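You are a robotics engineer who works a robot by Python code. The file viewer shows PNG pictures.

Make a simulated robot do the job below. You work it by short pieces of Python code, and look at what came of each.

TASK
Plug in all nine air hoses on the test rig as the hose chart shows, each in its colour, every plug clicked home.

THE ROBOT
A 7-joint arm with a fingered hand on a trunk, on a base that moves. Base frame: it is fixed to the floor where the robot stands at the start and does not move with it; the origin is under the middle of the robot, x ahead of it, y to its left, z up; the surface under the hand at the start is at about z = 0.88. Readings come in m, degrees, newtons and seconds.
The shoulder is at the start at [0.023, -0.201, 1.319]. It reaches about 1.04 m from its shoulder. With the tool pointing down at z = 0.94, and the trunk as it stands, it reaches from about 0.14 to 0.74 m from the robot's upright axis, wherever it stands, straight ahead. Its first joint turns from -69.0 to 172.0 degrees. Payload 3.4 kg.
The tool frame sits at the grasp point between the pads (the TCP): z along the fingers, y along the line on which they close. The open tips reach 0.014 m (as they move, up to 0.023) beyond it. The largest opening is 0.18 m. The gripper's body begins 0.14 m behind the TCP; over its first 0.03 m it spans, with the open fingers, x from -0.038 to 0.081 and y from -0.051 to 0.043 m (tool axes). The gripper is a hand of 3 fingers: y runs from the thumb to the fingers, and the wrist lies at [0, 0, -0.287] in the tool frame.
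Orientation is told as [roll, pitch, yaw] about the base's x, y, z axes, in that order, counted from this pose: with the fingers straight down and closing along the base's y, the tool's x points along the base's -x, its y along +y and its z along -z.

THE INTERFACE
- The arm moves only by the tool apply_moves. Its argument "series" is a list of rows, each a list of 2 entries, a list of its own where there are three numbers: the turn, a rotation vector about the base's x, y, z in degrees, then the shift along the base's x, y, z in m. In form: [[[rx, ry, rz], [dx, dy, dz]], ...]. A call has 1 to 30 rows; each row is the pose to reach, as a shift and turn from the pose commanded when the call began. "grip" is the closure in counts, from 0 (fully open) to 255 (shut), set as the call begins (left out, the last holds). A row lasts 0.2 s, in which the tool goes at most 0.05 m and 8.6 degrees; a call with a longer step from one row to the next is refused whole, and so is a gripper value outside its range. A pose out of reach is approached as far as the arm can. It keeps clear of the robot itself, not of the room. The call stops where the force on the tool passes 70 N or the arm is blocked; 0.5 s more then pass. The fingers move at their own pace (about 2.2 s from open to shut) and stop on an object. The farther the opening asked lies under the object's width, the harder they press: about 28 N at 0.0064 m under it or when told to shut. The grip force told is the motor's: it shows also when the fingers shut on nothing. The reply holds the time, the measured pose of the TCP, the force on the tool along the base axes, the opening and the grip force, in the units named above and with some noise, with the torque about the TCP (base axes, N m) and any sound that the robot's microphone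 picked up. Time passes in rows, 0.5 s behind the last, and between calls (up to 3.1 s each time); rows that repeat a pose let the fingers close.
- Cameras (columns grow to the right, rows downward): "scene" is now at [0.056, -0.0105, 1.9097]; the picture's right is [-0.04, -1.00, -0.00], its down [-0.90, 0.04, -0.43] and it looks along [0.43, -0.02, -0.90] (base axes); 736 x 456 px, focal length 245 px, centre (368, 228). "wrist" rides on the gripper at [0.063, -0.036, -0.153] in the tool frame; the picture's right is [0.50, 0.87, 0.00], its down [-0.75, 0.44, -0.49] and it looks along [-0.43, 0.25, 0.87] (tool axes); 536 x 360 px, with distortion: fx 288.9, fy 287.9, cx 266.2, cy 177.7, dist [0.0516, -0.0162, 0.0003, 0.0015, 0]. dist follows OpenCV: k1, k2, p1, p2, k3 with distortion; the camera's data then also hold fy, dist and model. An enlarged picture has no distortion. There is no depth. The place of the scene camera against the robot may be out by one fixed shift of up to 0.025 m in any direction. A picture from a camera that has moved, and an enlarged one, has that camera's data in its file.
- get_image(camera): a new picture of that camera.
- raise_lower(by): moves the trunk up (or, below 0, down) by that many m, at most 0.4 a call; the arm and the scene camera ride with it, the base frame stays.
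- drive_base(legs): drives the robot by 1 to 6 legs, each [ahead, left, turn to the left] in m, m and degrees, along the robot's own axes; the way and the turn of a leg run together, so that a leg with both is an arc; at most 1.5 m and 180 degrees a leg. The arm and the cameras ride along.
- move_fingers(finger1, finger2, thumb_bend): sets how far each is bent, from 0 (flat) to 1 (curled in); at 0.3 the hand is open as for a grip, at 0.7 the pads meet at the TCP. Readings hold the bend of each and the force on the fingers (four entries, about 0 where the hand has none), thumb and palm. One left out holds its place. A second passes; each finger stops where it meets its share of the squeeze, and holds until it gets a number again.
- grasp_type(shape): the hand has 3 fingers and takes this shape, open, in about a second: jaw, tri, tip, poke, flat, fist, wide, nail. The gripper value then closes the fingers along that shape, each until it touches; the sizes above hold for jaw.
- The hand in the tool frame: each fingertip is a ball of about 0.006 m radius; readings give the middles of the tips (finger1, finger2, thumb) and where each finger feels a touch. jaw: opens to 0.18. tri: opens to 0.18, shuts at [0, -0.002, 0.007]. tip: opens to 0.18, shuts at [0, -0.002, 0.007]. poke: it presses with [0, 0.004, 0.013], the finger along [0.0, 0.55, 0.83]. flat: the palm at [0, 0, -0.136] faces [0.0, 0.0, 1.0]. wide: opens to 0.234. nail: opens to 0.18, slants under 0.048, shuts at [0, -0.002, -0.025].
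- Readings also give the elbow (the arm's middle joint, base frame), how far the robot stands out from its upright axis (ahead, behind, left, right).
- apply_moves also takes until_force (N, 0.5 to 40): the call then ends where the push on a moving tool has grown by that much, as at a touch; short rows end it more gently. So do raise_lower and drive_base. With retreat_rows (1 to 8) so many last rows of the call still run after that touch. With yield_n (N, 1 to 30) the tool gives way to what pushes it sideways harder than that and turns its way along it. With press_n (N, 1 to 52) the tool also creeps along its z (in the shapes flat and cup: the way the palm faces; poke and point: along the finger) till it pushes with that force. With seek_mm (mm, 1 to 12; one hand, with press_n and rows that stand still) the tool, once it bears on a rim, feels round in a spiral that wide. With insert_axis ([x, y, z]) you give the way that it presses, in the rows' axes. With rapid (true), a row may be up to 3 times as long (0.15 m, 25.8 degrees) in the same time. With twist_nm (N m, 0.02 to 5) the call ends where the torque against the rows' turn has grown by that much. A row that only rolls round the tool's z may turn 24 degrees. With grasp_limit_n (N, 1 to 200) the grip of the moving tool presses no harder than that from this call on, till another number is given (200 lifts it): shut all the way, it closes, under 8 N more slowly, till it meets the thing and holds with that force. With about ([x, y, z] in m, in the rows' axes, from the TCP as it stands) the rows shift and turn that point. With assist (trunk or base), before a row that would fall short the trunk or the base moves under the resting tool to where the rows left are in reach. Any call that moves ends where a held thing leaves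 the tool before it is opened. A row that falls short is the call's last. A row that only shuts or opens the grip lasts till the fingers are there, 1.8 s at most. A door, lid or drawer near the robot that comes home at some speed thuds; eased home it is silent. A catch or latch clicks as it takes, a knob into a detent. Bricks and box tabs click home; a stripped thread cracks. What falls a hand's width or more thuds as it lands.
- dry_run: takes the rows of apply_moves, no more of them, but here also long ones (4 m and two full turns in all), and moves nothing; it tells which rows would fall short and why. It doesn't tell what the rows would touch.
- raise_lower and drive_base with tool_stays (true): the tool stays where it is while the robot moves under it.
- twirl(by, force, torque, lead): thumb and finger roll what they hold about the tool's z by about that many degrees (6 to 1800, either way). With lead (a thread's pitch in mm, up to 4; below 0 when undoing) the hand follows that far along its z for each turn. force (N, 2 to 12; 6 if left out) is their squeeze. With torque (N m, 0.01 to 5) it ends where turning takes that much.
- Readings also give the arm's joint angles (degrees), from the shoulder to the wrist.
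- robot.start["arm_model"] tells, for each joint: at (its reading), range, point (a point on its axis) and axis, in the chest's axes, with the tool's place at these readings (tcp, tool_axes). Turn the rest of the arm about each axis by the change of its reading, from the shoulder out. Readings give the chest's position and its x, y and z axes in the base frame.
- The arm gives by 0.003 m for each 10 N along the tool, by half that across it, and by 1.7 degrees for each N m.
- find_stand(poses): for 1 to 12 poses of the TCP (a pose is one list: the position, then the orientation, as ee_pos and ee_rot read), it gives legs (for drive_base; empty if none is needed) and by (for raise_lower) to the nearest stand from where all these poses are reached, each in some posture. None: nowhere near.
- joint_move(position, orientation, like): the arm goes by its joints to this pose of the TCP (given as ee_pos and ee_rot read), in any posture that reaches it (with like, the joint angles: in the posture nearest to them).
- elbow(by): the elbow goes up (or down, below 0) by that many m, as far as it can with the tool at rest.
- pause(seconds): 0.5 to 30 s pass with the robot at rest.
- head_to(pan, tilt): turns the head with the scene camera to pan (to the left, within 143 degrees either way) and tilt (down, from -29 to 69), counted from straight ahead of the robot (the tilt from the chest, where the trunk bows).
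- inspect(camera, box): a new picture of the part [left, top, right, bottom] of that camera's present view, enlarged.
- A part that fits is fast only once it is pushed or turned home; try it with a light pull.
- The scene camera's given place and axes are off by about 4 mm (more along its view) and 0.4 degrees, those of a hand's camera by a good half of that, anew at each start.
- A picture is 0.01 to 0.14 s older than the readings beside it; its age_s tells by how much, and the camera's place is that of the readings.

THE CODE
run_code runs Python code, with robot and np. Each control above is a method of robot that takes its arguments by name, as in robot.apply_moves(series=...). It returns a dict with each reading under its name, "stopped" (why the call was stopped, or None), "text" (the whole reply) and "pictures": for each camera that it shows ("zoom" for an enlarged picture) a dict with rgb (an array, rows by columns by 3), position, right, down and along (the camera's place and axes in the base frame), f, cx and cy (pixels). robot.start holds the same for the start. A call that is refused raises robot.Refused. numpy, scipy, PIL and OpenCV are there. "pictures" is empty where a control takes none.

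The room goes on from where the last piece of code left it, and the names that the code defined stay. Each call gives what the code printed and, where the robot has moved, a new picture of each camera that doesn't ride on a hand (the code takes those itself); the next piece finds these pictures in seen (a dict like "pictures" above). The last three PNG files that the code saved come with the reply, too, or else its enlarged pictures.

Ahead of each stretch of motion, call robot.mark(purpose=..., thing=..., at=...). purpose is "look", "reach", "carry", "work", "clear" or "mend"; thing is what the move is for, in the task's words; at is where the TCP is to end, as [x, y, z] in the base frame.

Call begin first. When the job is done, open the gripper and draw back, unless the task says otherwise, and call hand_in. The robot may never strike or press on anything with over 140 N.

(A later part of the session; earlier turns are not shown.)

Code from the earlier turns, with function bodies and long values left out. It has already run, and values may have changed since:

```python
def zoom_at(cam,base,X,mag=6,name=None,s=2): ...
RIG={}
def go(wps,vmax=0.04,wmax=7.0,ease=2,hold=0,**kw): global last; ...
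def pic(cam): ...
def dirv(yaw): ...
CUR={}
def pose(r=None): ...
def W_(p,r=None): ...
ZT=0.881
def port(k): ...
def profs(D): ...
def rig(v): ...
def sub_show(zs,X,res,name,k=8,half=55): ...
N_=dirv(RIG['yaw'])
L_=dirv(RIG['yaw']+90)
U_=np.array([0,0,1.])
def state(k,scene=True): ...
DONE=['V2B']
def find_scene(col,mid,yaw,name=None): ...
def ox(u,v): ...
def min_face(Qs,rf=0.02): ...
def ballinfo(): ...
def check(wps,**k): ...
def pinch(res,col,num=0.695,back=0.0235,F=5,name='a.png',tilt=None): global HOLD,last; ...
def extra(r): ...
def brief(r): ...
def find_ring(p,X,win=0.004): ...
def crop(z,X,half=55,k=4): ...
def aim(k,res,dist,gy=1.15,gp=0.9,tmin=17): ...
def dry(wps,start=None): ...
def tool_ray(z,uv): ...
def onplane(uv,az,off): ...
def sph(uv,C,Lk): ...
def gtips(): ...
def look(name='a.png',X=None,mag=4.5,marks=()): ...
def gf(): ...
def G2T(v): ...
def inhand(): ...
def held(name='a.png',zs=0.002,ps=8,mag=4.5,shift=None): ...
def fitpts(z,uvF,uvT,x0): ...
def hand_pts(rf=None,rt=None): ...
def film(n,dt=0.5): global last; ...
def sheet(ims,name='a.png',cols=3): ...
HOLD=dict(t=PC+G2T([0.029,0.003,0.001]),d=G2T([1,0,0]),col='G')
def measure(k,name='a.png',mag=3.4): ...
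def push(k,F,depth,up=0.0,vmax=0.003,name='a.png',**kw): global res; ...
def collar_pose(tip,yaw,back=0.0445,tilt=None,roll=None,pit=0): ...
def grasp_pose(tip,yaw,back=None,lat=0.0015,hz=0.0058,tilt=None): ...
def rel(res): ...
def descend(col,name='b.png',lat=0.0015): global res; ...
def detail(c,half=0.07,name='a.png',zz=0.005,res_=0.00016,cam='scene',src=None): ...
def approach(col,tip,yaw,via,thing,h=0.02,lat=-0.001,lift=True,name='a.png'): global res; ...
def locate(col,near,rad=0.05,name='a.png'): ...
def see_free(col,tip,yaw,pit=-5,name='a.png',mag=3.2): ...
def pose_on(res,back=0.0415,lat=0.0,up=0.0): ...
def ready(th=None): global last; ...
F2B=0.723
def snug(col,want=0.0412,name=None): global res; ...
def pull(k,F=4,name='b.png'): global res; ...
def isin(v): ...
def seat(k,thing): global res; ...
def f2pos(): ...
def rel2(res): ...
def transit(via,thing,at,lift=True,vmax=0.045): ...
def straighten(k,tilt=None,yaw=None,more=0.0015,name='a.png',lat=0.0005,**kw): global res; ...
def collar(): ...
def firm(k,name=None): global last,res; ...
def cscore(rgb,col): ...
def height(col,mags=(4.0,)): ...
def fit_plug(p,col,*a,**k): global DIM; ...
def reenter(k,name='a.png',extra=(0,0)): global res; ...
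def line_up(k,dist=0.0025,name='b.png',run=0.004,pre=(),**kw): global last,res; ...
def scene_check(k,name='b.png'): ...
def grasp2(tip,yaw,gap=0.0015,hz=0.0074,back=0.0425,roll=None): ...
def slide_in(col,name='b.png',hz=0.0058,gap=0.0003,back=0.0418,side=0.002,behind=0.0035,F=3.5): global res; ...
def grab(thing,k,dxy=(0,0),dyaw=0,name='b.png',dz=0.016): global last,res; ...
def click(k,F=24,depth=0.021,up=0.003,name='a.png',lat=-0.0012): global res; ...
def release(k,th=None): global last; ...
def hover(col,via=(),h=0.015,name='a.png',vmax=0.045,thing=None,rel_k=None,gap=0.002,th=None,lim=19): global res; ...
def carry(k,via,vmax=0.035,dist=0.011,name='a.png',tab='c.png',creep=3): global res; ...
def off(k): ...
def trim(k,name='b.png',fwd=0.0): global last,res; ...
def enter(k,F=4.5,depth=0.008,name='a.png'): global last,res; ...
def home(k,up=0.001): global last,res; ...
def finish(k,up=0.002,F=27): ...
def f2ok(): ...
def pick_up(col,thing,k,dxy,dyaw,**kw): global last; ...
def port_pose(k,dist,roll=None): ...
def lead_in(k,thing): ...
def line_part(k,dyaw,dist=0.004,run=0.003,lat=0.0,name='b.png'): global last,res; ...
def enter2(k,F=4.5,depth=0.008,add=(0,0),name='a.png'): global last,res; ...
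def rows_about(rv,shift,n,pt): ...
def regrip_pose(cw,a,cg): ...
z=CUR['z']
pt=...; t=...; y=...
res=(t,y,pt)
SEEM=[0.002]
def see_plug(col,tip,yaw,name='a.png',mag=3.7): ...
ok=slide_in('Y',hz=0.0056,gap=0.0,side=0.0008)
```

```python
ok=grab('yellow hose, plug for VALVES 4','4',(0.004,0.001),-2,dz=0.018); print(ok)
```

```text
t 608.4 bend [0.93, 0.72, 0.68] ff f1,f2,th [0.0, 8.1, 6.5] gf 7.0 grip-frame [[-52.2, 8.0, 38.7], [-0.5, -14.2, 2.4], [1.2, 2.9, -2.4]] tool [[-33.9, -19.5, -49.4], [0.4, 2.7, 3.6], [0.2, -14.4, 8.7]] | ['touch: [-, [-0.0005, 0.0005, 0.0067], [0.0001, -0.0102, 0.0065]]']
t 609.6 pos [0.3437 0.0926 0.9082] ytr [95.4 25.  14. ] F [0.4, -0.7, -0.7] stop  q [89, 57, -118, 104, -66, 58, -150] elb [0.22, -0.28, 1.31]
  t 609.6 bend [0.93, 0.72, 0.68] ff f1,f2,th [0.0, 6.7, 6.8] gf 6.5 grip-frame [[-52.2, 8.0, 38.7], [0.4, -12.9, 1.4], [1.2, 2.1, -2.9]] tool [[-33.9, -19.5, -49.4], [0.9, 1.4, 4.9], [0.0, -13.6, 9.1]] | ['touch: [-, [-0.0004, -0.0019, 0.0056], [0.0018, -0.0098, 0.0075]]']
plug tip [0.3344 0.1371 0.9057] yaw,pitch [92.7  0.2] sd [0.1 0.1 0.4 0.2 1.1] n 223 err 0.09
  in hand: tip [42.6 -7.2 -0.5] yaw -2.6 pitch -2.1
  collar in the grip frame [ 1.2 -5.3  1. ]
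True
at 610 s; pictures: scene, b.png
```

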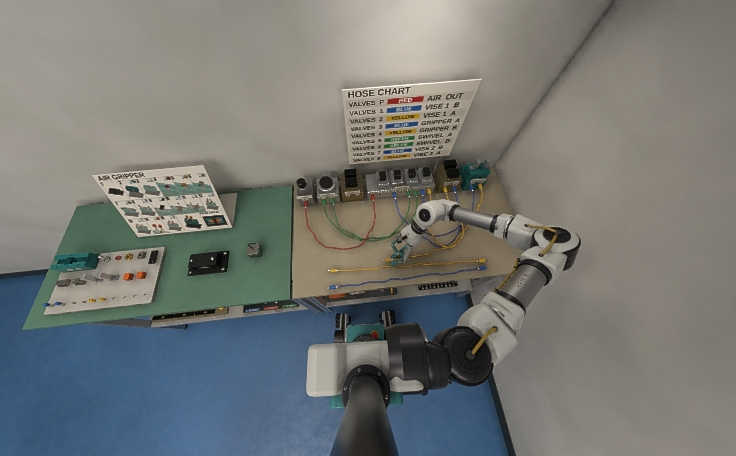

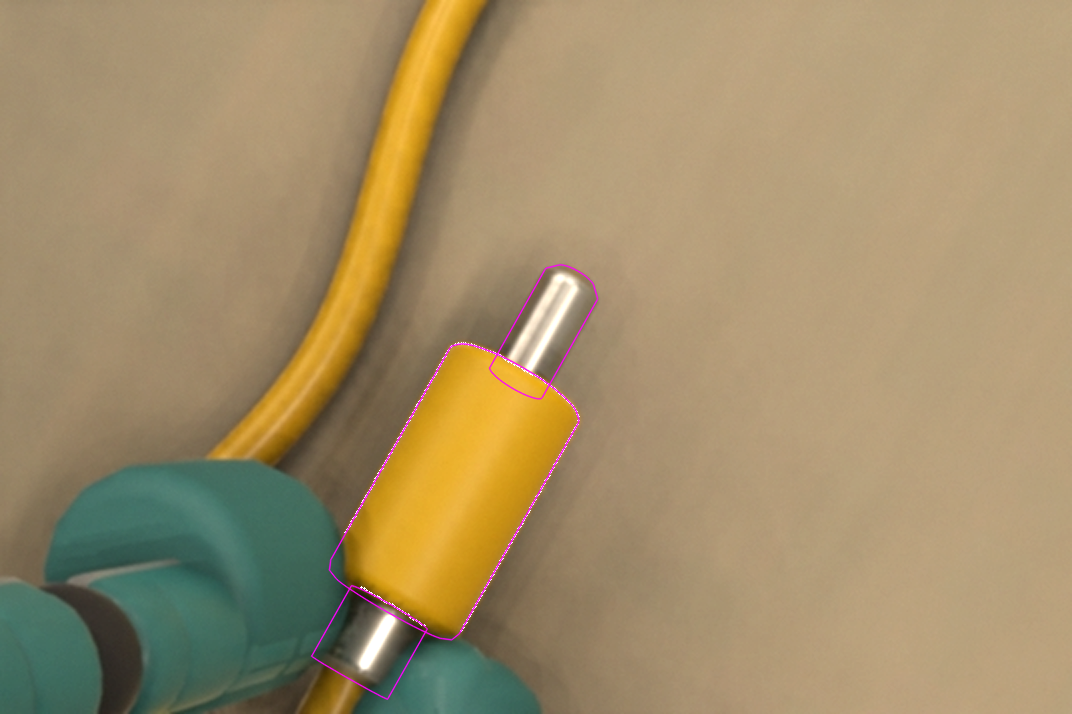

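```python
SEEM[0]=0.008
ok=carry('4',[(0.385,0.105,0.950,83,4),(0.46,0.092,0.968,55,6),(0.54,0.052,0.952,24,3)],vmax=0.028,creep=3); print(ok)
```

```text
17 rows; face room 34 mm; every row is in reach
t 613.4 pos [0.6077 0.0143 0.928 ] ytr [ 6.  21.3  8. ] F [-0.5, -0.2, -0.3] stop  q [101, 48, -124, 88, -87, 42, -55] elb [0.26, -0.24, 1.35]
  t 613.4 bend [0.93, 0.72, 0.68] ff f1,f2,th [0.1, 6.7, 7.1] gf 6.4 grip-frame [[-52.2, 8.0, 38.7], [0.4, -12.9, 1.4], [1.2, 2.1, -2.9]] tool [[-33.9, -19.5, -49.4], [0.9, 1.4, 4.9], [0.0, -13.6, 9.1]] | ['touch: [-, [-0.0003, -0.0016, 0.0058], [0.001, -0.0096, 0.0078]]']
  rings ['4'] camera shift [ 0.1  0.9 -0. ] res [-0. -0.]
plug tip [0.6518 0.0259 0.9231] yaw,pitch [ 4.9 -0.7] sd [0.1 0.1 0.5 0.2 1.2] n 208 err 0.2
  in hand: tip [42.8 -6.2  0.5] yaw -1.2 pitch 0.2
  => to port (fwd,left,up) [10.8 -1.   3.1] yaw err 1.3 pitch -0.7
  collar in the grip frame [ 1.3 -5.4  0.3]
True
at 613 s; pictures: scene, c.png, a.png
```

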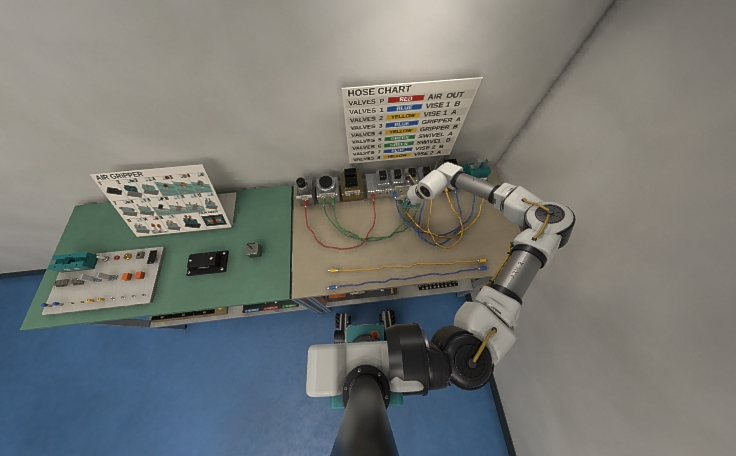

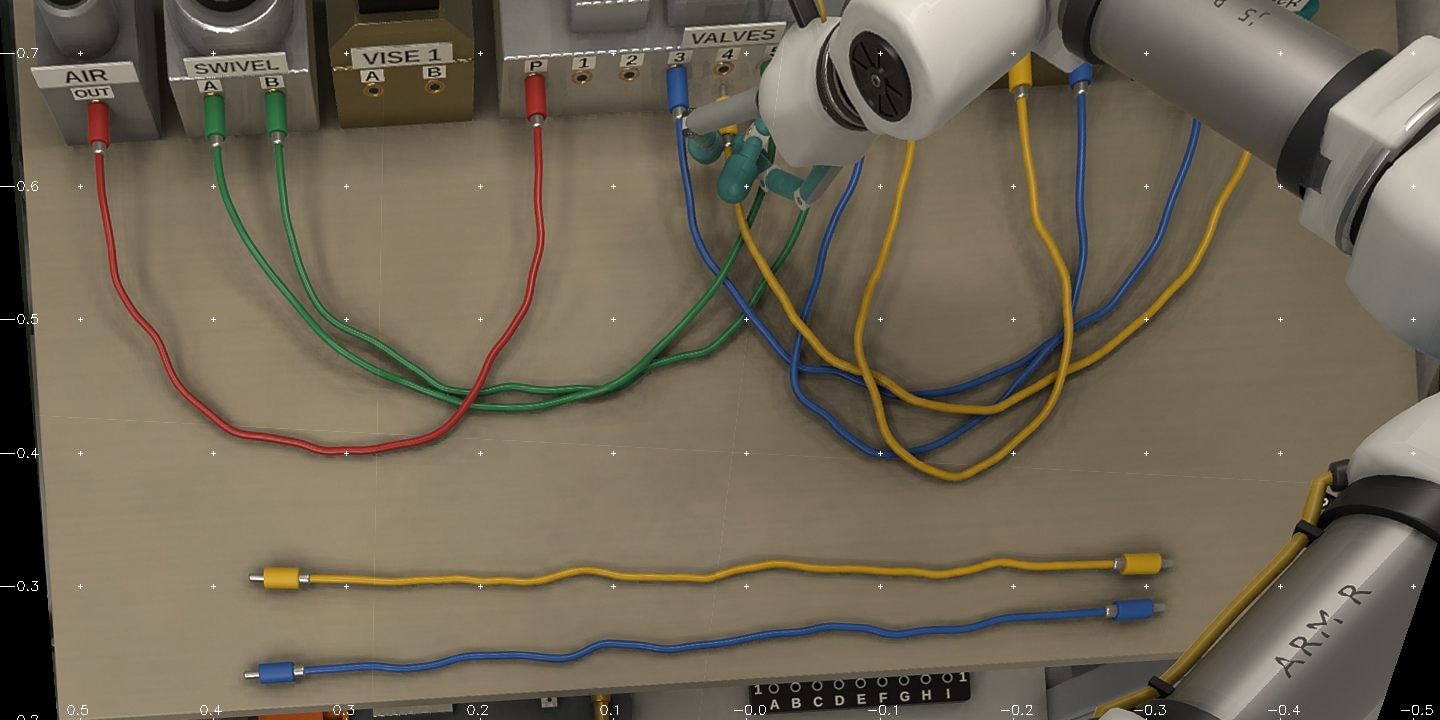

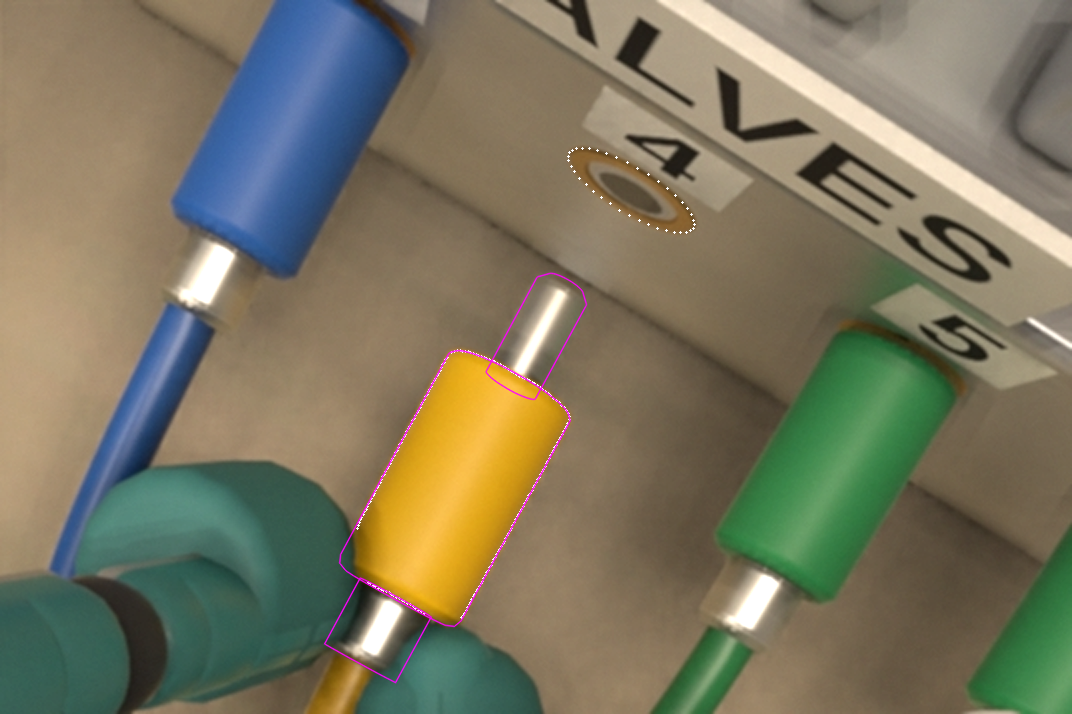

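```python
ok=lead_in('4','yellow hose, plug for VALVES 4'); print(ok)
if ok: print(home('4',up=0.001)); print(DONE)
```

```text
t 614.5 pos [0.6147 0.0142 0.9327] ytr [ 4.9 22.2  8.1] F [-0.5, -0.3, -0.8] stop  q [101, 47, -123, 87, -88, 42, -53] elb [0.27, -0.24, 1.36]
  t 614.5 bend [0.93, 0.72, 0.68] ff f1,f2,th [0.0, 6.7, 7.0] gf 6.9 grip-frame [[-52.2, 8.0, 38.7], [0.4, -12.9, 1.4], [1.2, 2.1, -2.9]] tool [[-33.9, -19.5, -49.4], [0.9, 1.4, 4.9], [0.0, -13.6, 9.1]] | ['touch: [-, [0.0, -0.0023, 0.0059], [0.0008, -0.01, 0.0089]]']
  rings ['4'] camera shift [1.  0.7 0. ] res [-0. -0.]
plug tip [0.66   0.0247 0.9286] yaw,pitch [3.7 0.5] sd [0.1 0.1 0.5 0.2 1.2] n 209 err 0.17
  in hand: tip [42.8 -6.2  0.5] yaw -1.1 pitch 0.4
  => to port (fwd,left,up) [ 2.7  0.7 -2.4] yaw err 0.1 pitch 0.5
  collar in the grip frame [ 1.3 -5.4  0.2]
t 615.2 pos [0.6156 0.0159 0.9309] ytr [ 4.9 22.2  8.1] F [0.1, -0.4, 0.2] stop  q [101, 47, -124, 87, -89, 42, -53] elb [0.27, -0.24, 1.36]
  rings ['4'] camera shift [-0.4  0.1 -0. ] res [-0.  0.]
plug tip [0.6596 0.0258 0.9262] yaw,pitch [ 3.8 -0.1] sd [0.1 0.1 0.5 0.2 1.2] n 209 err 0.15
  in hand: tip [42.8 -6.2 -0.1] yaw -1.1 pitch -0.2
  => to port (fwd,left,up) [ 3.  -0.5 -0. ] yaw err 0.3 pitch -0.1
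t 616.7 pos [0.6187 0.016  0.9283] ytr [ 4.7 22.2  8. ] F [-1.3, 0.6, -0.2] stop stopped in row 5: the force on the tool changed by as much a q [100, 47, -123, 86, -88, 42, -54] elb [0.27, -0.23, 1.35]
  t 616.7 bend [0.93, 0.71, 0.68] ff f1,f2,th [0.0, 4.3, 6.2] gf 5.5 grip-frame [[-52.2, 8.0, 38.7], [-0.9, -16.5, 2.1], [0.9, 0.3, -2.2]] tool [[-33.9, -19.5, -49.4], [0.0, 5.0, 3.7], [0.0, -11.8, 8.4]] | ['touch: [-, [-0.0011, 0.0001, 0.0036], [0.0007, -0.009, 0.0077]]']
plug tip [0.6618 0.0235 0.9235] yaw,pitch [ 3.5 -0.5] sd [0.1 0.1 0.5 0.2 1.2] n 203 err 0.1
  in hand: tip [41.7 -8.4  0.2] yaw -1.3 pitch -0.6
  => to port (fwd,left,up) [1.  2.  2.7] yaw err -0.0 pitch -0.5
  collar in the grip frame [ 0.2 -7.5  0.6]
NOT IN
False
at 617 s; pictures: scene, b.png, a.png
```

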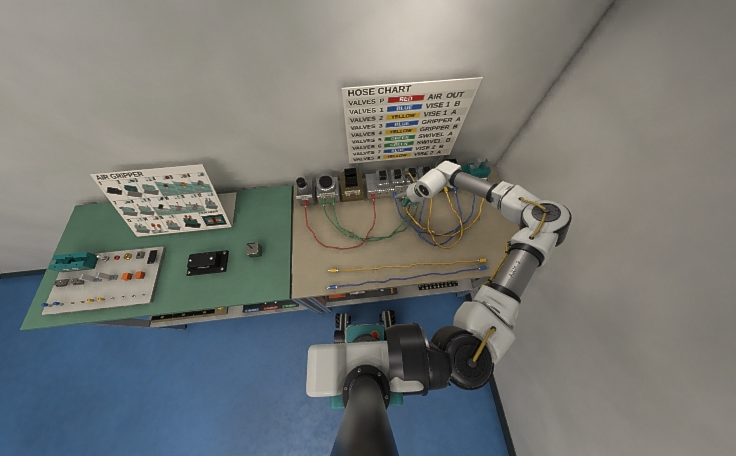

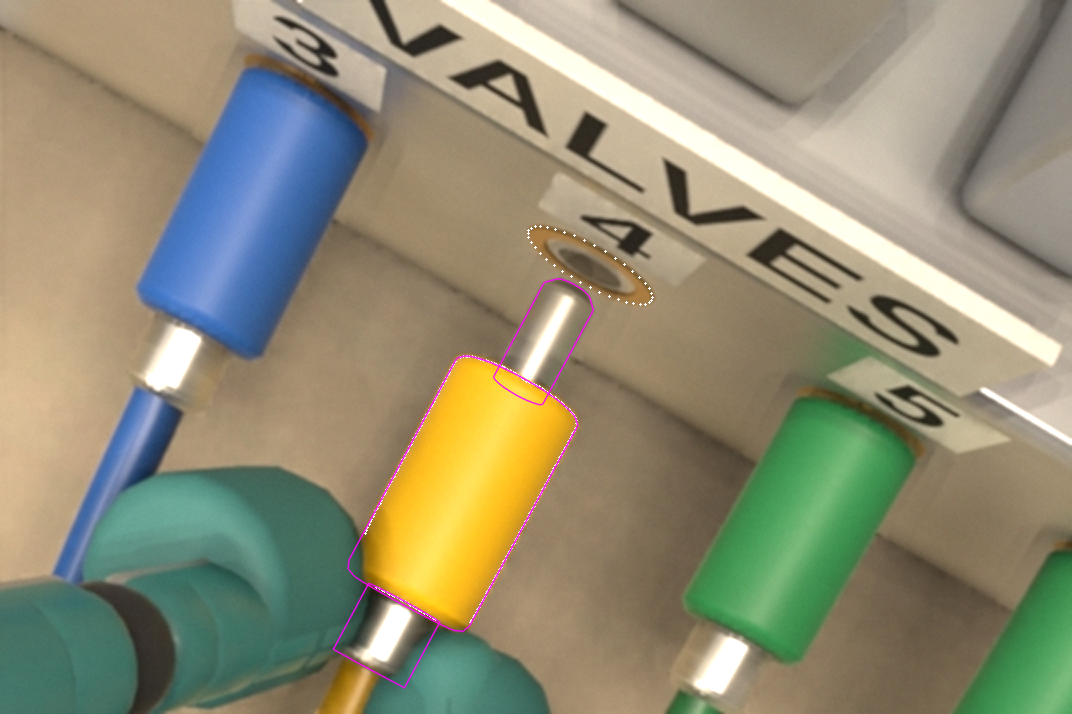

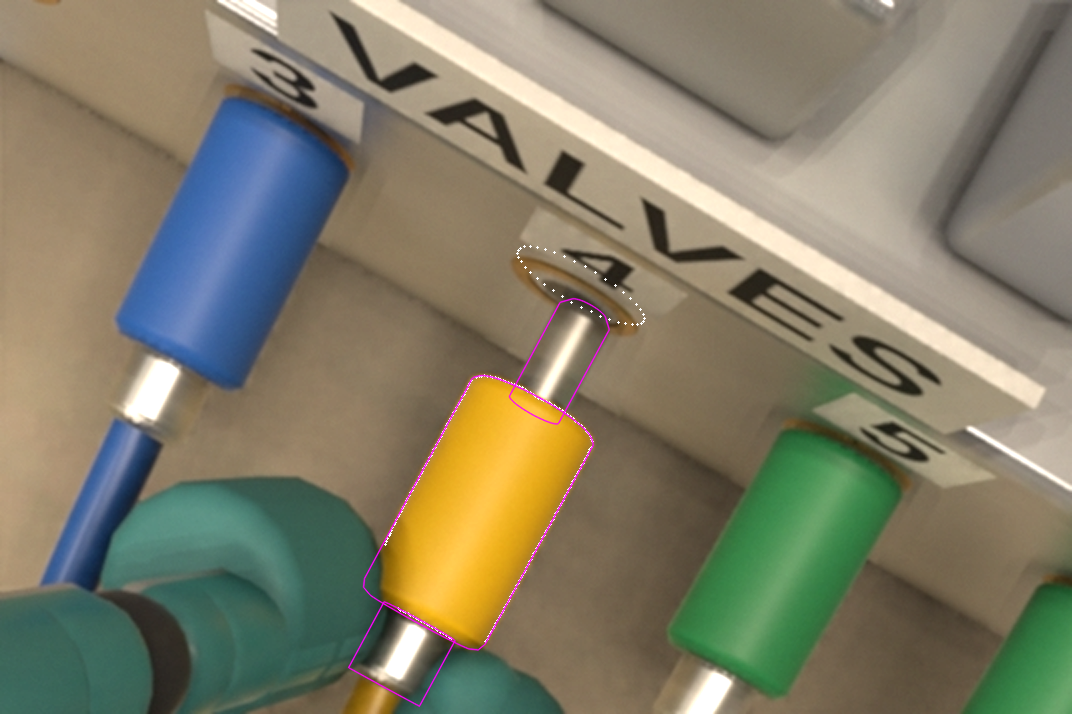

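```python
robot.mark(purpose='mend',thing='yellow hose, plug for VALVES 4',at=(port_pose('4',0.002)[0]).tolist())
v=off('4'); c=L_*v[1]+U_*v[2]
rows=[[[0,0,0],p.round(5).tolist()] for p in (-N_*0.003+c*0.3,-N_*0.0045+c,-N_*0.003+c,-N_*0.002+c)]
last=robot.apply_moves(series=rows); brief(last); gf()
P_,R_=pose(); res=measure('4','b.png',mag=2.8); collar()
```

```text
t 618.0 pos [0.6162 0.0172 0.9325] ytr [ 4.7 22.2  8. ] F [0.0, 0.1, 0.5] stop  q [100, 47, -123, 87, -89, 42, -53] elb [0.27, -0.23, 1.35]
  t 618.0 bend [0.93, 0.72, 0.68] ff f1,f2,th [0.1, 6.8, 7.3] gf 6.9 grip-frame [[-52.2, 8.0, 38.7], [-0.1, -13.7, 2.7], [0.5, 2.7, -1.6]] tool [[-33.9, -19.5, -49.4], [0.9, 2.2, 3.5], [-0.1, -14.2, 7.7]] | ['touch: [-, [0.0007, -0.0026, 0.005], [0.001, -0.0106, 0.0079]]']
  rings ['4'] camera shift [0.6 0.1 0. ] res [ 0. -0.]
plug tip [0.6611 0.0285 0.9295] yaw,pitch [5.4 1.2] sd [0.1 0.1 0.6 0.2 1.3] n 205 err 0.14
  in hand: tip [42.8 -4.5  1.4] yaw 0.8 pitch 0.9
  => to port (fwd,left,up) [ 1.4 -3.  -3.3] yaw err 1.8 pitch 1.2
  collar in the grip frame [ 1.3 -5.1  0.7]
at 618 s; pictures: scene, b.png
```

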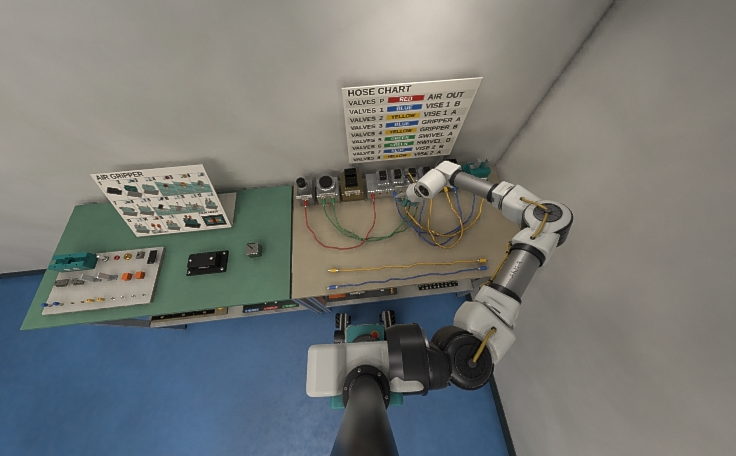

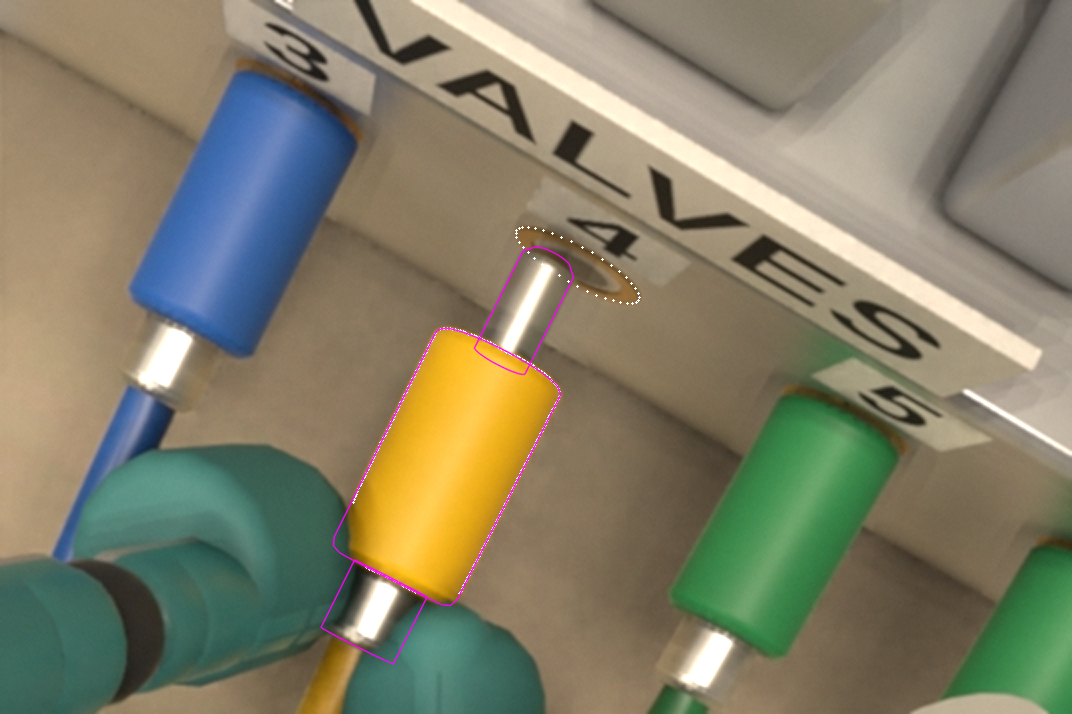

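```python
import re,ast
def cmd_err():
    "measured minus commanded place of the fingertips (no motion)"
    P_,R_=pose(); ft=np.array(last['fingertips'])[1:]; est=[]
    for s in np.linspace(-0.0004,0.0004,5):
        t=robot.dry_run(series=[[[0,0,0],[s,s,s]]])['text']
        est.append(np.array(ast.literal_eval(t.split('(base frame):')[1].strip().split('\n')[0]))[1:].mean(0)-s)
    e=P_+R_@ft.mean(0)-np.mean(est,0); print('  measured - commanded (fwd,left,up)',(rig(e)*1e3).round(1)); return rig(e)
e=cmd_err(); print(off('4'))
```

```text
measured - commanded (fwd,left,up) [-0.1 -0.1 -0.1]
[ 0.00136908 -0.00300979 -0.0033226 ]
at 618 s; pictures: scene
```

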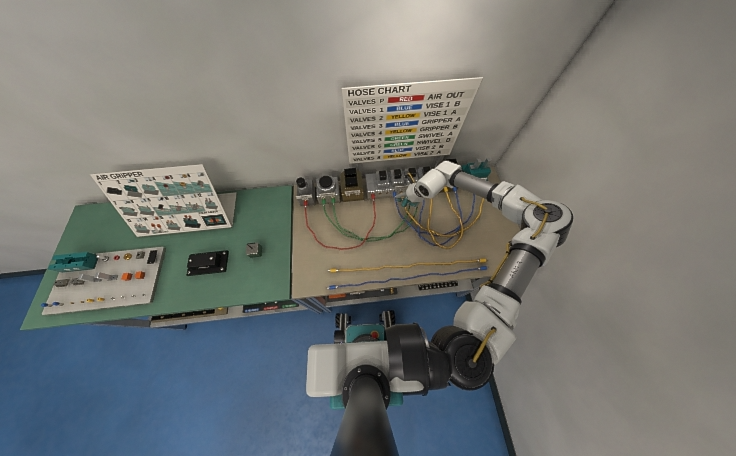

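```python
robot.mark(purpose='work',thing='yellow hose, plug for VALVES 4',at=(port_pose('4',-0.012)[0]).tolist())
c=L_*(-0.0032)+U_*(-0.0021)
last=robot.apply_moves(series=[[[0,0,0],p.round(5).tolist()] for p in (c*0.6-N_*0.001,c-N_*0.001,c)]); brief(last)
res=measure('4','b.png',mag=2.8); v=off('4')
if abs(v[1])<0.0015 and -0.002<v[2]<0.001:
    v=enter2('4',F=3.5,add=(-0.4*v[1],-0.5*v[2]+0.0003))
    if v[0]<-0.0028: print(home('4',up=0.001)); print(DONE)
```

```text
t 618.9 pos [0.6164 0.0141 0.9308] ytr [ 4.7 22.2  8. ] F [0.7, -0.3, -0.7] stop  q [100, 48, -123, 87, -89, 42, -53] elb [0.27, -0.24, 1.35]
plug tip [0.6613 0.025  0.9272] yaw,pitch [4.8 0.1] sd [0.1 0.1 0.5 0.2 1.2] n 204 err 0.14
  in hand: tip [42.8 -5.   0.9] yaw 0.1 pitch -0.1
  => to port (fwd,left,up) [ 1.4  0.5 -1. ] yaw err 1.3 pitch 0.1
t 620.6 pos [0.6223 0.0143 0.9298] ytr [ 4.8 22.2  8. ] F [0.5, 1.1, -0.2] stop stopped in row 6: the force on the tool changed by as much a q [100, 47, -122, 86, -88, 42, -54] elb [0.27, -0.24, 1.35]
  t 620.6 bend [0.93, 0.72, 0.68] ff f1,f2,th [0.0, 6.6, 7.5] gf 6.8 grip-frame [[-52.2, 8.0, 38.7], [0.6, -12.4, 3.7], [0.5, 2.7, -1.6]] tool [[-33.9, -19.5, -49.4], [1.9, 0.9, 2.8], [-0.1, -14.2, 7.7]] | ['touch: [-, [0.0011, -0.0022, 0.004], [0.0009, -0.0111, 0.0076]]']
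plug tip [0.6672 0.0264 0.9256] yaw,pitch [ 6.2 -1.1] sd [0.1 0.1 0.5 0.2 1.2] n 207 err 0.08
  in hand: tip [42.9 -4.   0.1] yaw 1.2 pitch -1.5
  => to port (fwd,left,up) [-4.5 -0.5  0.6] yaw err 2.7 pitch -1.1
  collar in the grip frame [ 1.4 -4.9  1.2]
t 621.4 pos [0.6228 0.0184 0.9298] ytr [ 4.8 22.2  8. ] F [-1.6, 0.2, 0.2] stop  q [100, 47, -122, 85, -88, 42, -54] elb [0.27, -0.23, 1.35]
  t 622.4 bend [0.93, 0.72, 0.7] ff f1,f2,th [0.0, 10.4, 11.0] gf 11.3 grip-frame [[-52.2, 8.0, 38.7], [0.9, -18.2, 2.3], [0.9, -2.0, -1.7]] tool [[-33.9, -19.5, -49.4], [1.7, 6.7, 4.2], [0.2, -9.5, 7.9]] | ['touch: [-, [0.002, 0.0028, 0.0052], [0.0015, -0.0057, 0.0079]]']
plug tip [0.6672 0.0248 0.9261] yaw,pitch [7.9 0.3] sd [0.1 0.1 0.5 0.2 1.2] n 203 err 0.12
  in hand: tip [42.5 -8.   1. ] yaw 2.9 pitch -0.2
  => to port (fwd,left,up) [-4.5  1.1  0.1] yaw err 4.3 pitch 0.3
  collar in the grip frame [  1.1 -10.1   1.1]
  collar height with the tip on the axis 1.3
t 625.0 pos [0.6281 0.021  0.9273] ytr [ 5.6 20.5  7.9] F [-10.9, 0.0, 2.3] stop stopped in row 9: the force on the tool changed by as much a q [98, 45, -121, 82, -85, 44, -58] elb [0.28, -0.22, 1.34]
  t 625.0 bend [0.93, 0.71, 0.69] ff f1,f2,th [0.1, 11.7, 15.2] gf 13.4 grip-frame [[-52.2, 8.0, 38.7], [-0.6, -16.3, 3.0], [0.9, -2.0, -1.7]] tool [[-33.9, -19.5, -49.4], [0.6, 4.8, 3.0], [0.2, -9.5, 7.9]] | ['touch: [-, [0.0006, 0.0019, 0.0033], [0.002, -0.0078, 0.0082]]']
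plug tip [0.6707 0.0251 0.9258] yaw,pitch [0.8 2.5] sd [0.1 0.1 0.5 0.2 1. ] n 184 err 0.14
  in hand: tip [ 40.  -11.9   5.2] yaw -4.5 pitch 4.7
  => to port (fwd,left,up) [-8.   1.   0.4] yaw err -2.8 pitch 2.5
NO SNAP
False
['V2B', '6', 'V2A', '8', '7', '5', '3', 'GA', 'P', 'SB', 'SA', 'AIR', 'GB']
at 625 s; pictures: scene, a.png, c.png, b.png
```

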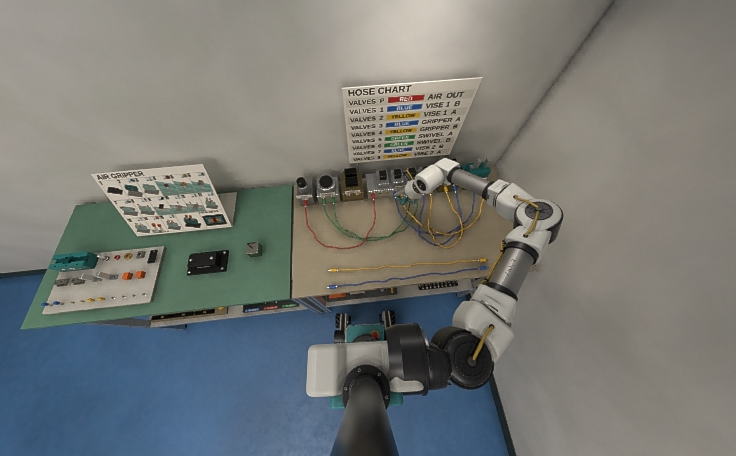

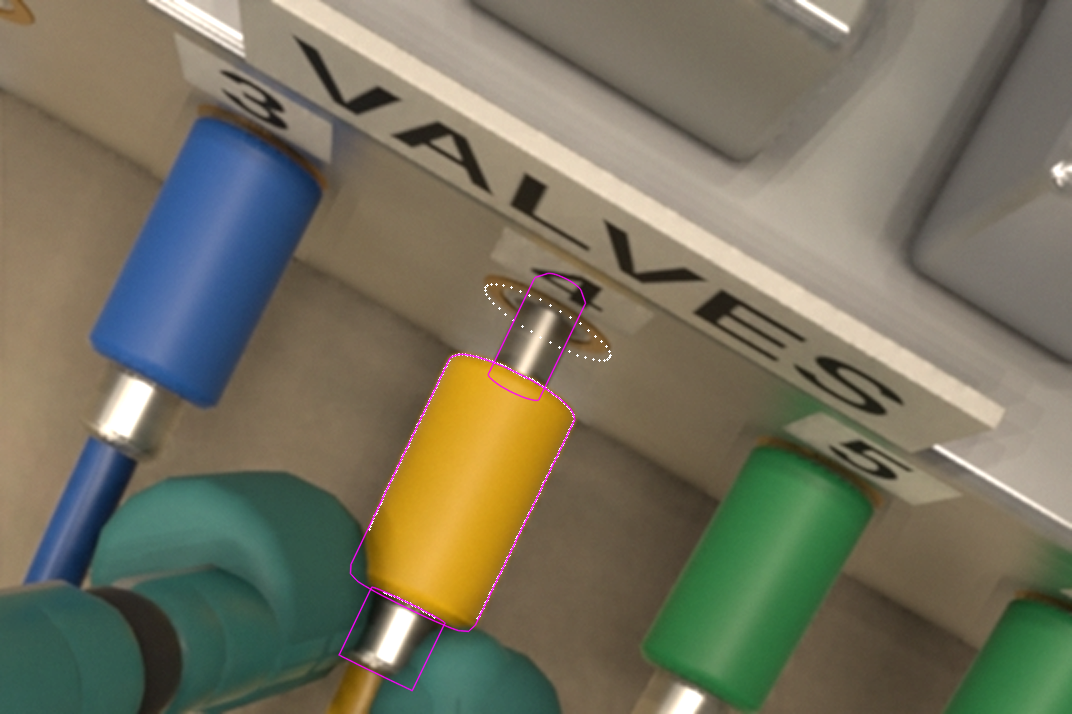

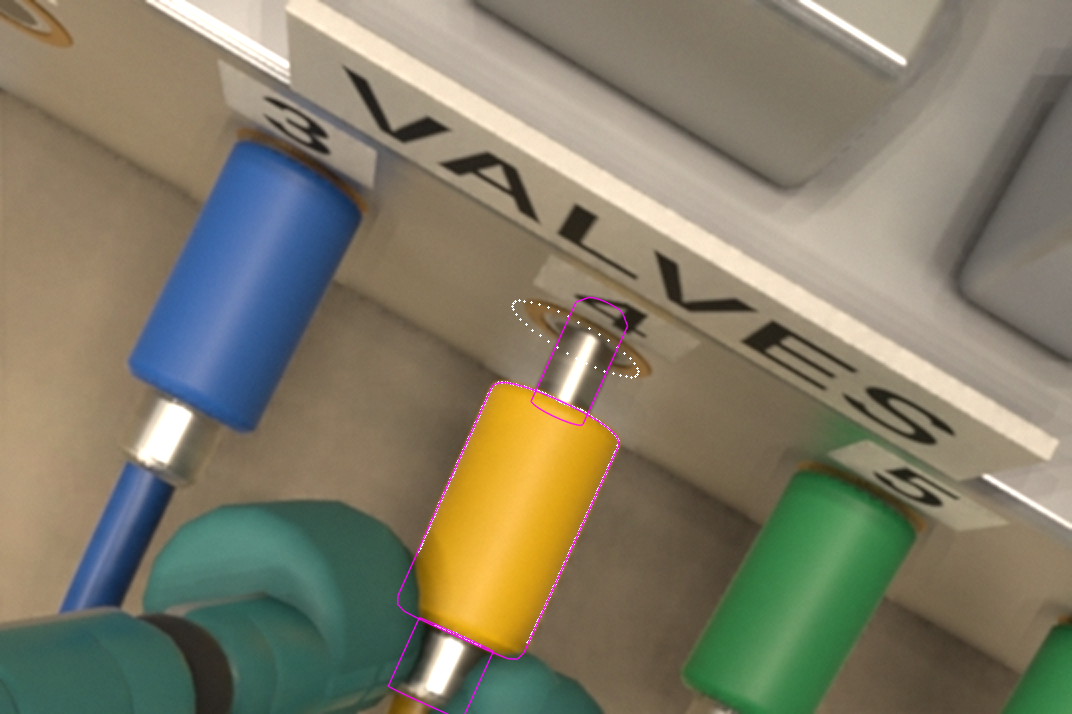

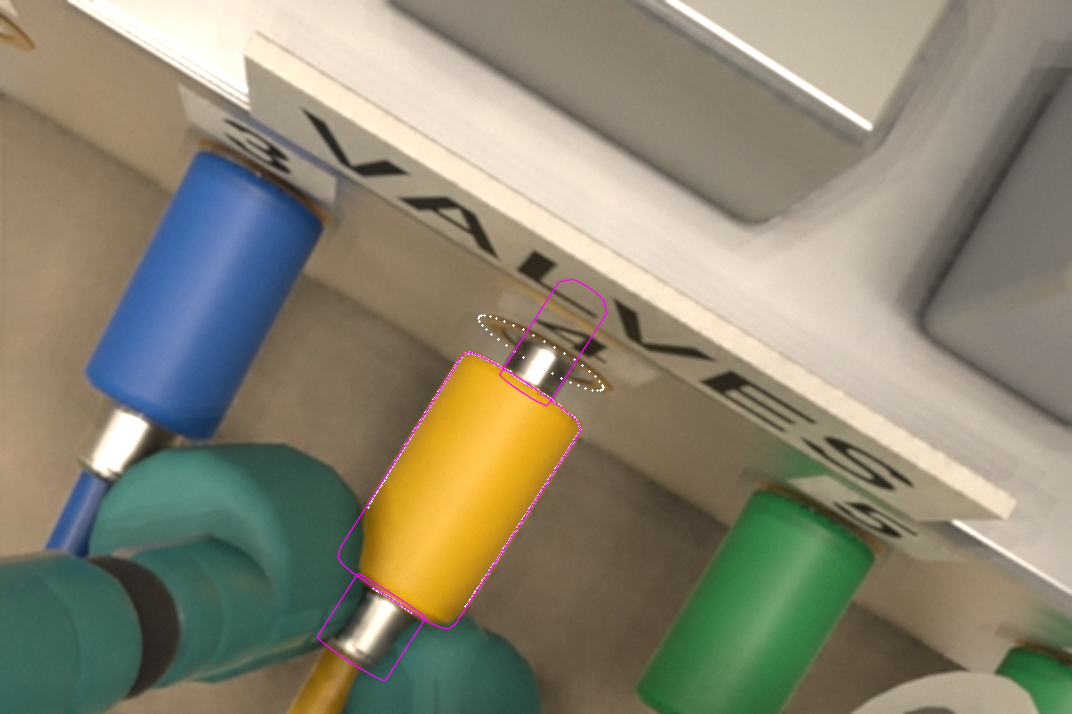

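```python
res=(res[0],RIG['yaw']+0.8*(res[1]-RIG['yaw']),1.0); print(finish('4',up=0.0005,F=24)); print(DONE)
```

```text
t 627.4 pos [0.6489 0.0221 0.9218] ytr [ 5.8 20.4  7.8] F [-13.0, 3.7, -7.6] stop  q [96, 43, -119, 77, -83, 44, -62] elb [0.29, -0.22, 1.33]
  >> heard: snap
  t 627.4 bend [0.93, 0.7, 0.7] ff f1,f2,th [0.1, 7.9, 10.5] gf 9.2 grip-frame [[-52.2, 8.0, 38.7], [-10.2, -3.6, -5.4], [1.3, -2.8, -1.8]] tool [[-33.9, -19.5, -49.4], [-11.5, -7.9, 7.2], [0.5, -8.7, 8.1]] | ['touch: [-, [-0.0139, -0.0029, -0.004], [-0.0001, -0.009, 0.0007]]']
plug tip [0.674  0.0264 0.9258] yaw,pitch [ 3.3 -0.7] sd [0.1 0.1 0.6 0.2 1. ] n 168 err 0.09
  in hand: tip [22.5 -9.3 10. ] yaw -2.6 pitch 1.3
  => to port (fwd,left,up) [-11.4  -0.1   0.4] yaw err -0.3 pitch -0.7
t 628.8 pos [0.6449 0.0241 0.9226] ytr [ 5.3 20.9  7.9] F [1.7, 6.1, -3.7] stop stopped in row 5: the held thing left the tool; the commande q [96, 44, -120, 79, -84, 44, -60] elb [0.28, -0.22, 1.34]
  >> mean force: [2.89, 4.29, -7.47]
  t 628.8 bend [0.93, 0.7, 0.7] ff f1,f2,th [0.0, 0.0, 9.1] gf 4.7 grip-frame [[-52.2, 8.0, 38.7], [-7.5, -11.0, -2.8], [0.2, -7.4, -0.6]] tool [[-33.9, -19.5, -49.4], [-8.0, -0.5, 5.8], [0.0, -4.1, 6.6]] | ['touch: [-, -, [-0.0007, -0.0041, 0.0017]]']
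plug tip [0.6732 0.026  0.9267] yaw,pitch [ 7.8 -4.1] sd [0.1 0.1 0.4 0.2 1.1] n 184 err 0.17
  in hand: tip [ 25.4 -11.7  10.2] yaw 1.9 pitch -3.3
  => to port (fwd,left,up) [-10.5   0.2  -0.5] yaw err 4.2 pitch -4.1
depth after pull 10.5 mm force [1.7, 6.1, -3.7]
True
['V2B', '6', 'V2A', '8', '7', '5', '3', 'GA', 'P', 'SB', 'SA', 'AIR', 'GB', '4']
at 629 s; pictures: scene, b.png, a.png
```

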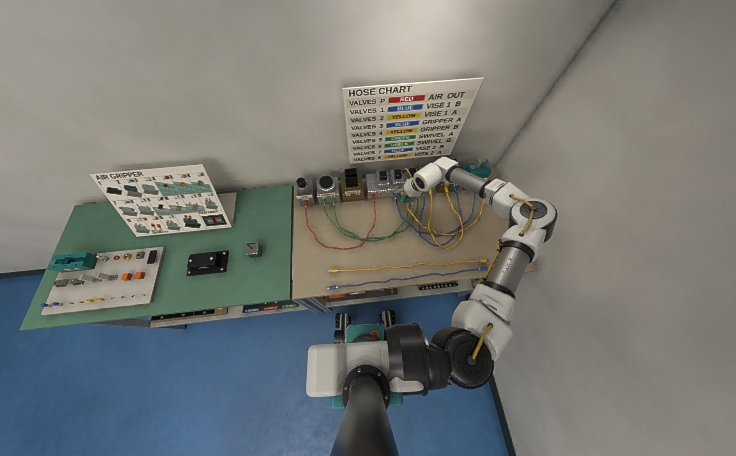

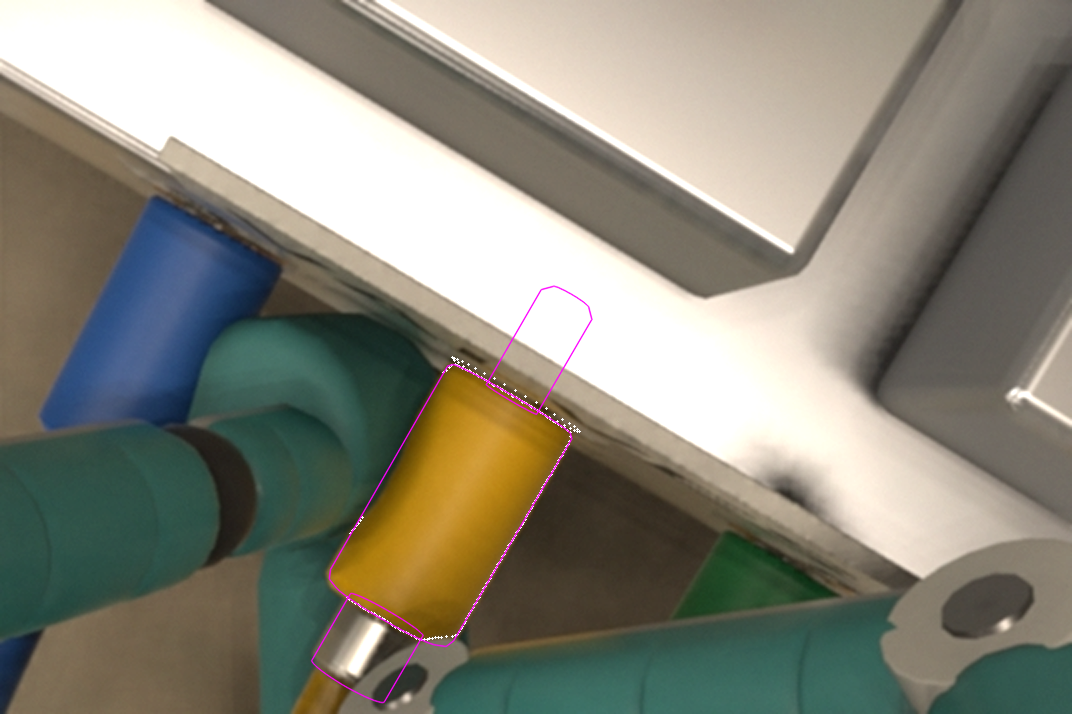

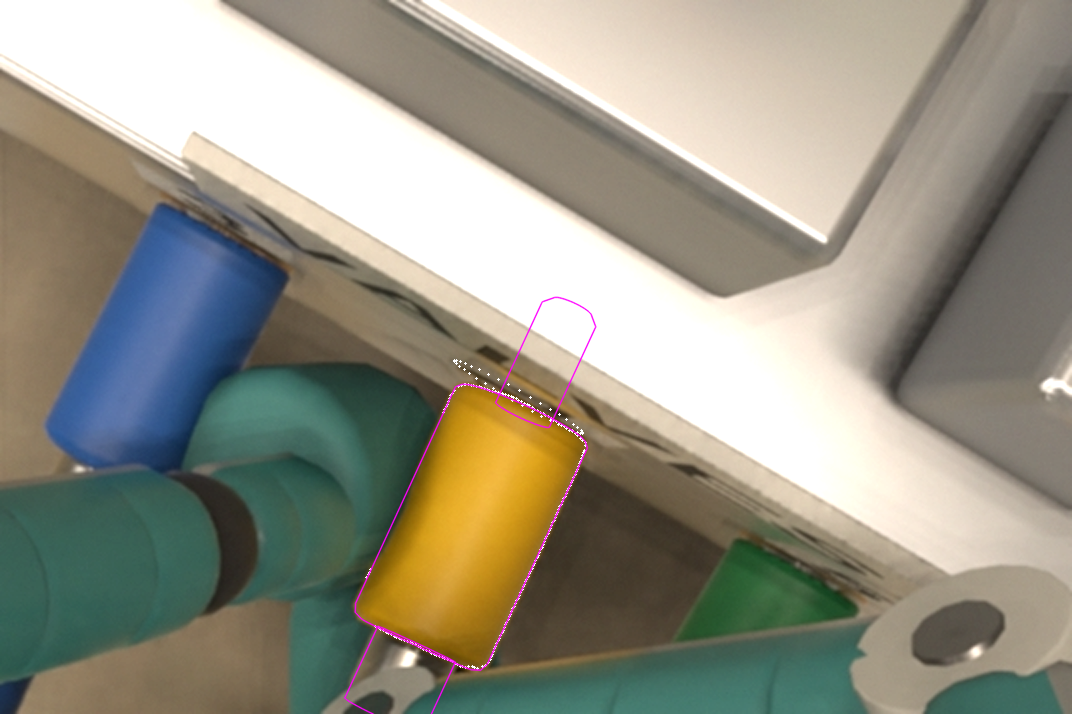

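```python
robot.mark(purpose='mend',thing='yellow plug in VALVES 4',at=(pose()[0]-N_*0.017+U_*0.009-L_*0.008).tolist())
last=robot.move_fingers(thumb_bend=0.665); gf(); brief(last)
res=measure('4','a.png',mag=2.0); collar()
```

```text
t 630.2 bend [0.93, 0.72, 0.67] ff f1,f2,th [0.0, 5.4, 1.7] gf 3.8 grip-frame [[-52.2, 8.0, 38.7], [-2.6, -9.9, 1.6], [0.3, 3.3, -1.7]] tool [[-33.9, -19.5, -49.4], [-1.8, -1.6, 3.6], [-0.4, -14.8, 7.7]] | ['touch: [-, [-0.002, -0.0029, -0.0005], [0.0013, -0.013, -0.0003]]']
t 630.2 pos [0.6456 0.0187 0.9208] ytr [ 5.1 20.8  7.8] F [0.5, -3.0, 0.0] stop  q [96, 44, -120, 79, -84, 44, -60] elb [0.28, -0.22, 1.34]
plug tip [0.6737 0.0266 0.9258] yaw,pitch [ 1.9 -4. ] sd [0.1 0.1 0.6 0.3 1.2] n 132 err 0.19
  in hand: tip [25.8 -5.6 10.4] yaw -3.7 pitch -2.3
  => to port (fwd,left,up) [-11.1  -0.3   0.4] yaw err -1.6 pitch -4.0
  collar in the grip frame [-15.6  -2.9  12. ]
at 630 s; pictures: scene, a.png
```

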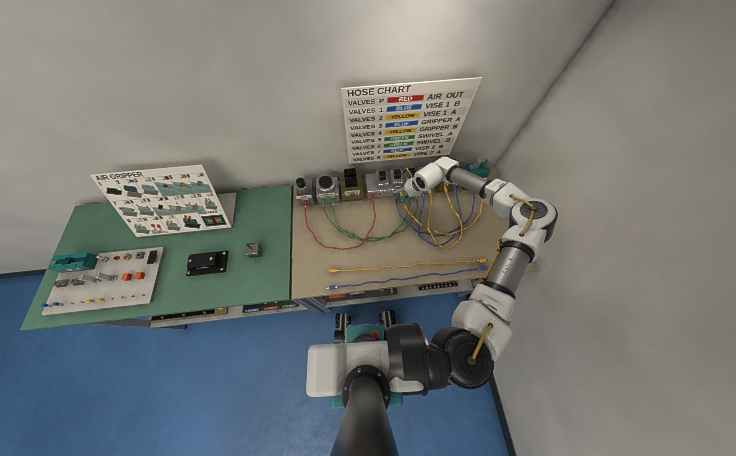

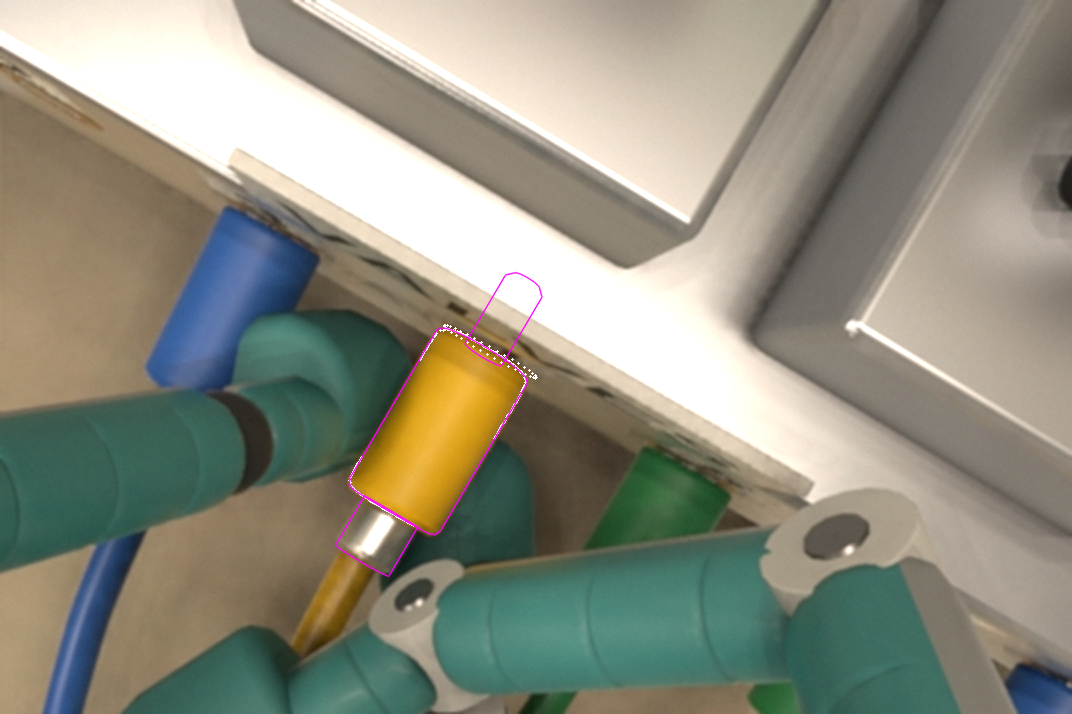

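```python
last=robot.move_fingers(thumb_bend=0.643); gf(); brief(last)
sh=CUR['shift'].copy(); tipw=port('4')+N_*0.011; cw=tipw-sh-0.0415*N_
a=(4.5,22,8)
Ws=[regrip_pose(cw,a,c) for c in [(-0.007,-0.0025,0.009),(0.002,-0.002,0.006),(0.002,-0.002,0.002),(0.0003,-0.002,0.0)]]
r=go(Ws,vmax=0.005,wmax=5,ease=0,hold=1,until_force=8); gf()
P_,R_=pose(); HOLD['t']=R_.T@(tipw-sh-P_); HOLD['d']=R_.T@N_
res=measure('4','a.png',mag=2.8); collar(); print(f2ok())
```

```text
t 631.7 bend [0.93, 0.72, 0.62] ff f1,f2,th [0.0, 6.1, 0.2] gf 3.2 grip-frame [[-52.2, 8.0, 38.7], [-2.2, -8.7, -1.2], [0.7, 11.9, -0.5]] tool [[-33.9, -19.5, -49.4], [-2.5, -2.8, 6.3], [0.5, -23.4, 6.7]] | ['touch: [-, [-0.0013, -0.0054, 0.0018], -]']
t 631.7 pos [0.6456 0.0165 0.921 ] ytr [ 5.2 20.9  7.8] F [1.3, -6.4, -3.1] stop  q [96, 44, -120, 79, -84, 44, -60] elb [0.29, -0.22, 1.33]
t 633.9 pos [0.627  0.0177 0.9328] ytr [ 4.9 21.9  8.3] F [-2.7, -1.8, 0.5] stop  q [98, 47, -120, 84, -87, 44, -56] elb [0.27, -0.24, 1.35]
  t 633.9 bend [0.93, 0.71, 0.64] ff f1,f2,th [0.1, 1.7, 0.1] gf 0.3 grip-frame [[-52.2, 8.0, 38.7], [-3.0, -13.8, 0.1], [0.6, 9.2, -1.0]] tool [[-33.9, -19.5, -49.4], [-2.7, 2.3, 4.8], [0.2, -20.7, 7.2]] | ['touch: [-, [-0.0013, -0.0019, 0.0072], -]']
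plug tip [0.6735 0.0271 0.9256] yaw,pitch [ 1.9 -1. ] sd [0.1 0.1 0.5 0.2 1.1] n 238 err 0.12
  in hand: tip [44.3 -7.2 -2.3] yaw -3.1 pitch -0.5
  => to port (fwd,left,up) [-10.9  -0.9   0.6] yaw err -1.6 pitch -1.0
  collar in the grip frame [ 2.9 -5.  -2. ]
False
at 634 s; pictures: scene, a.png
```

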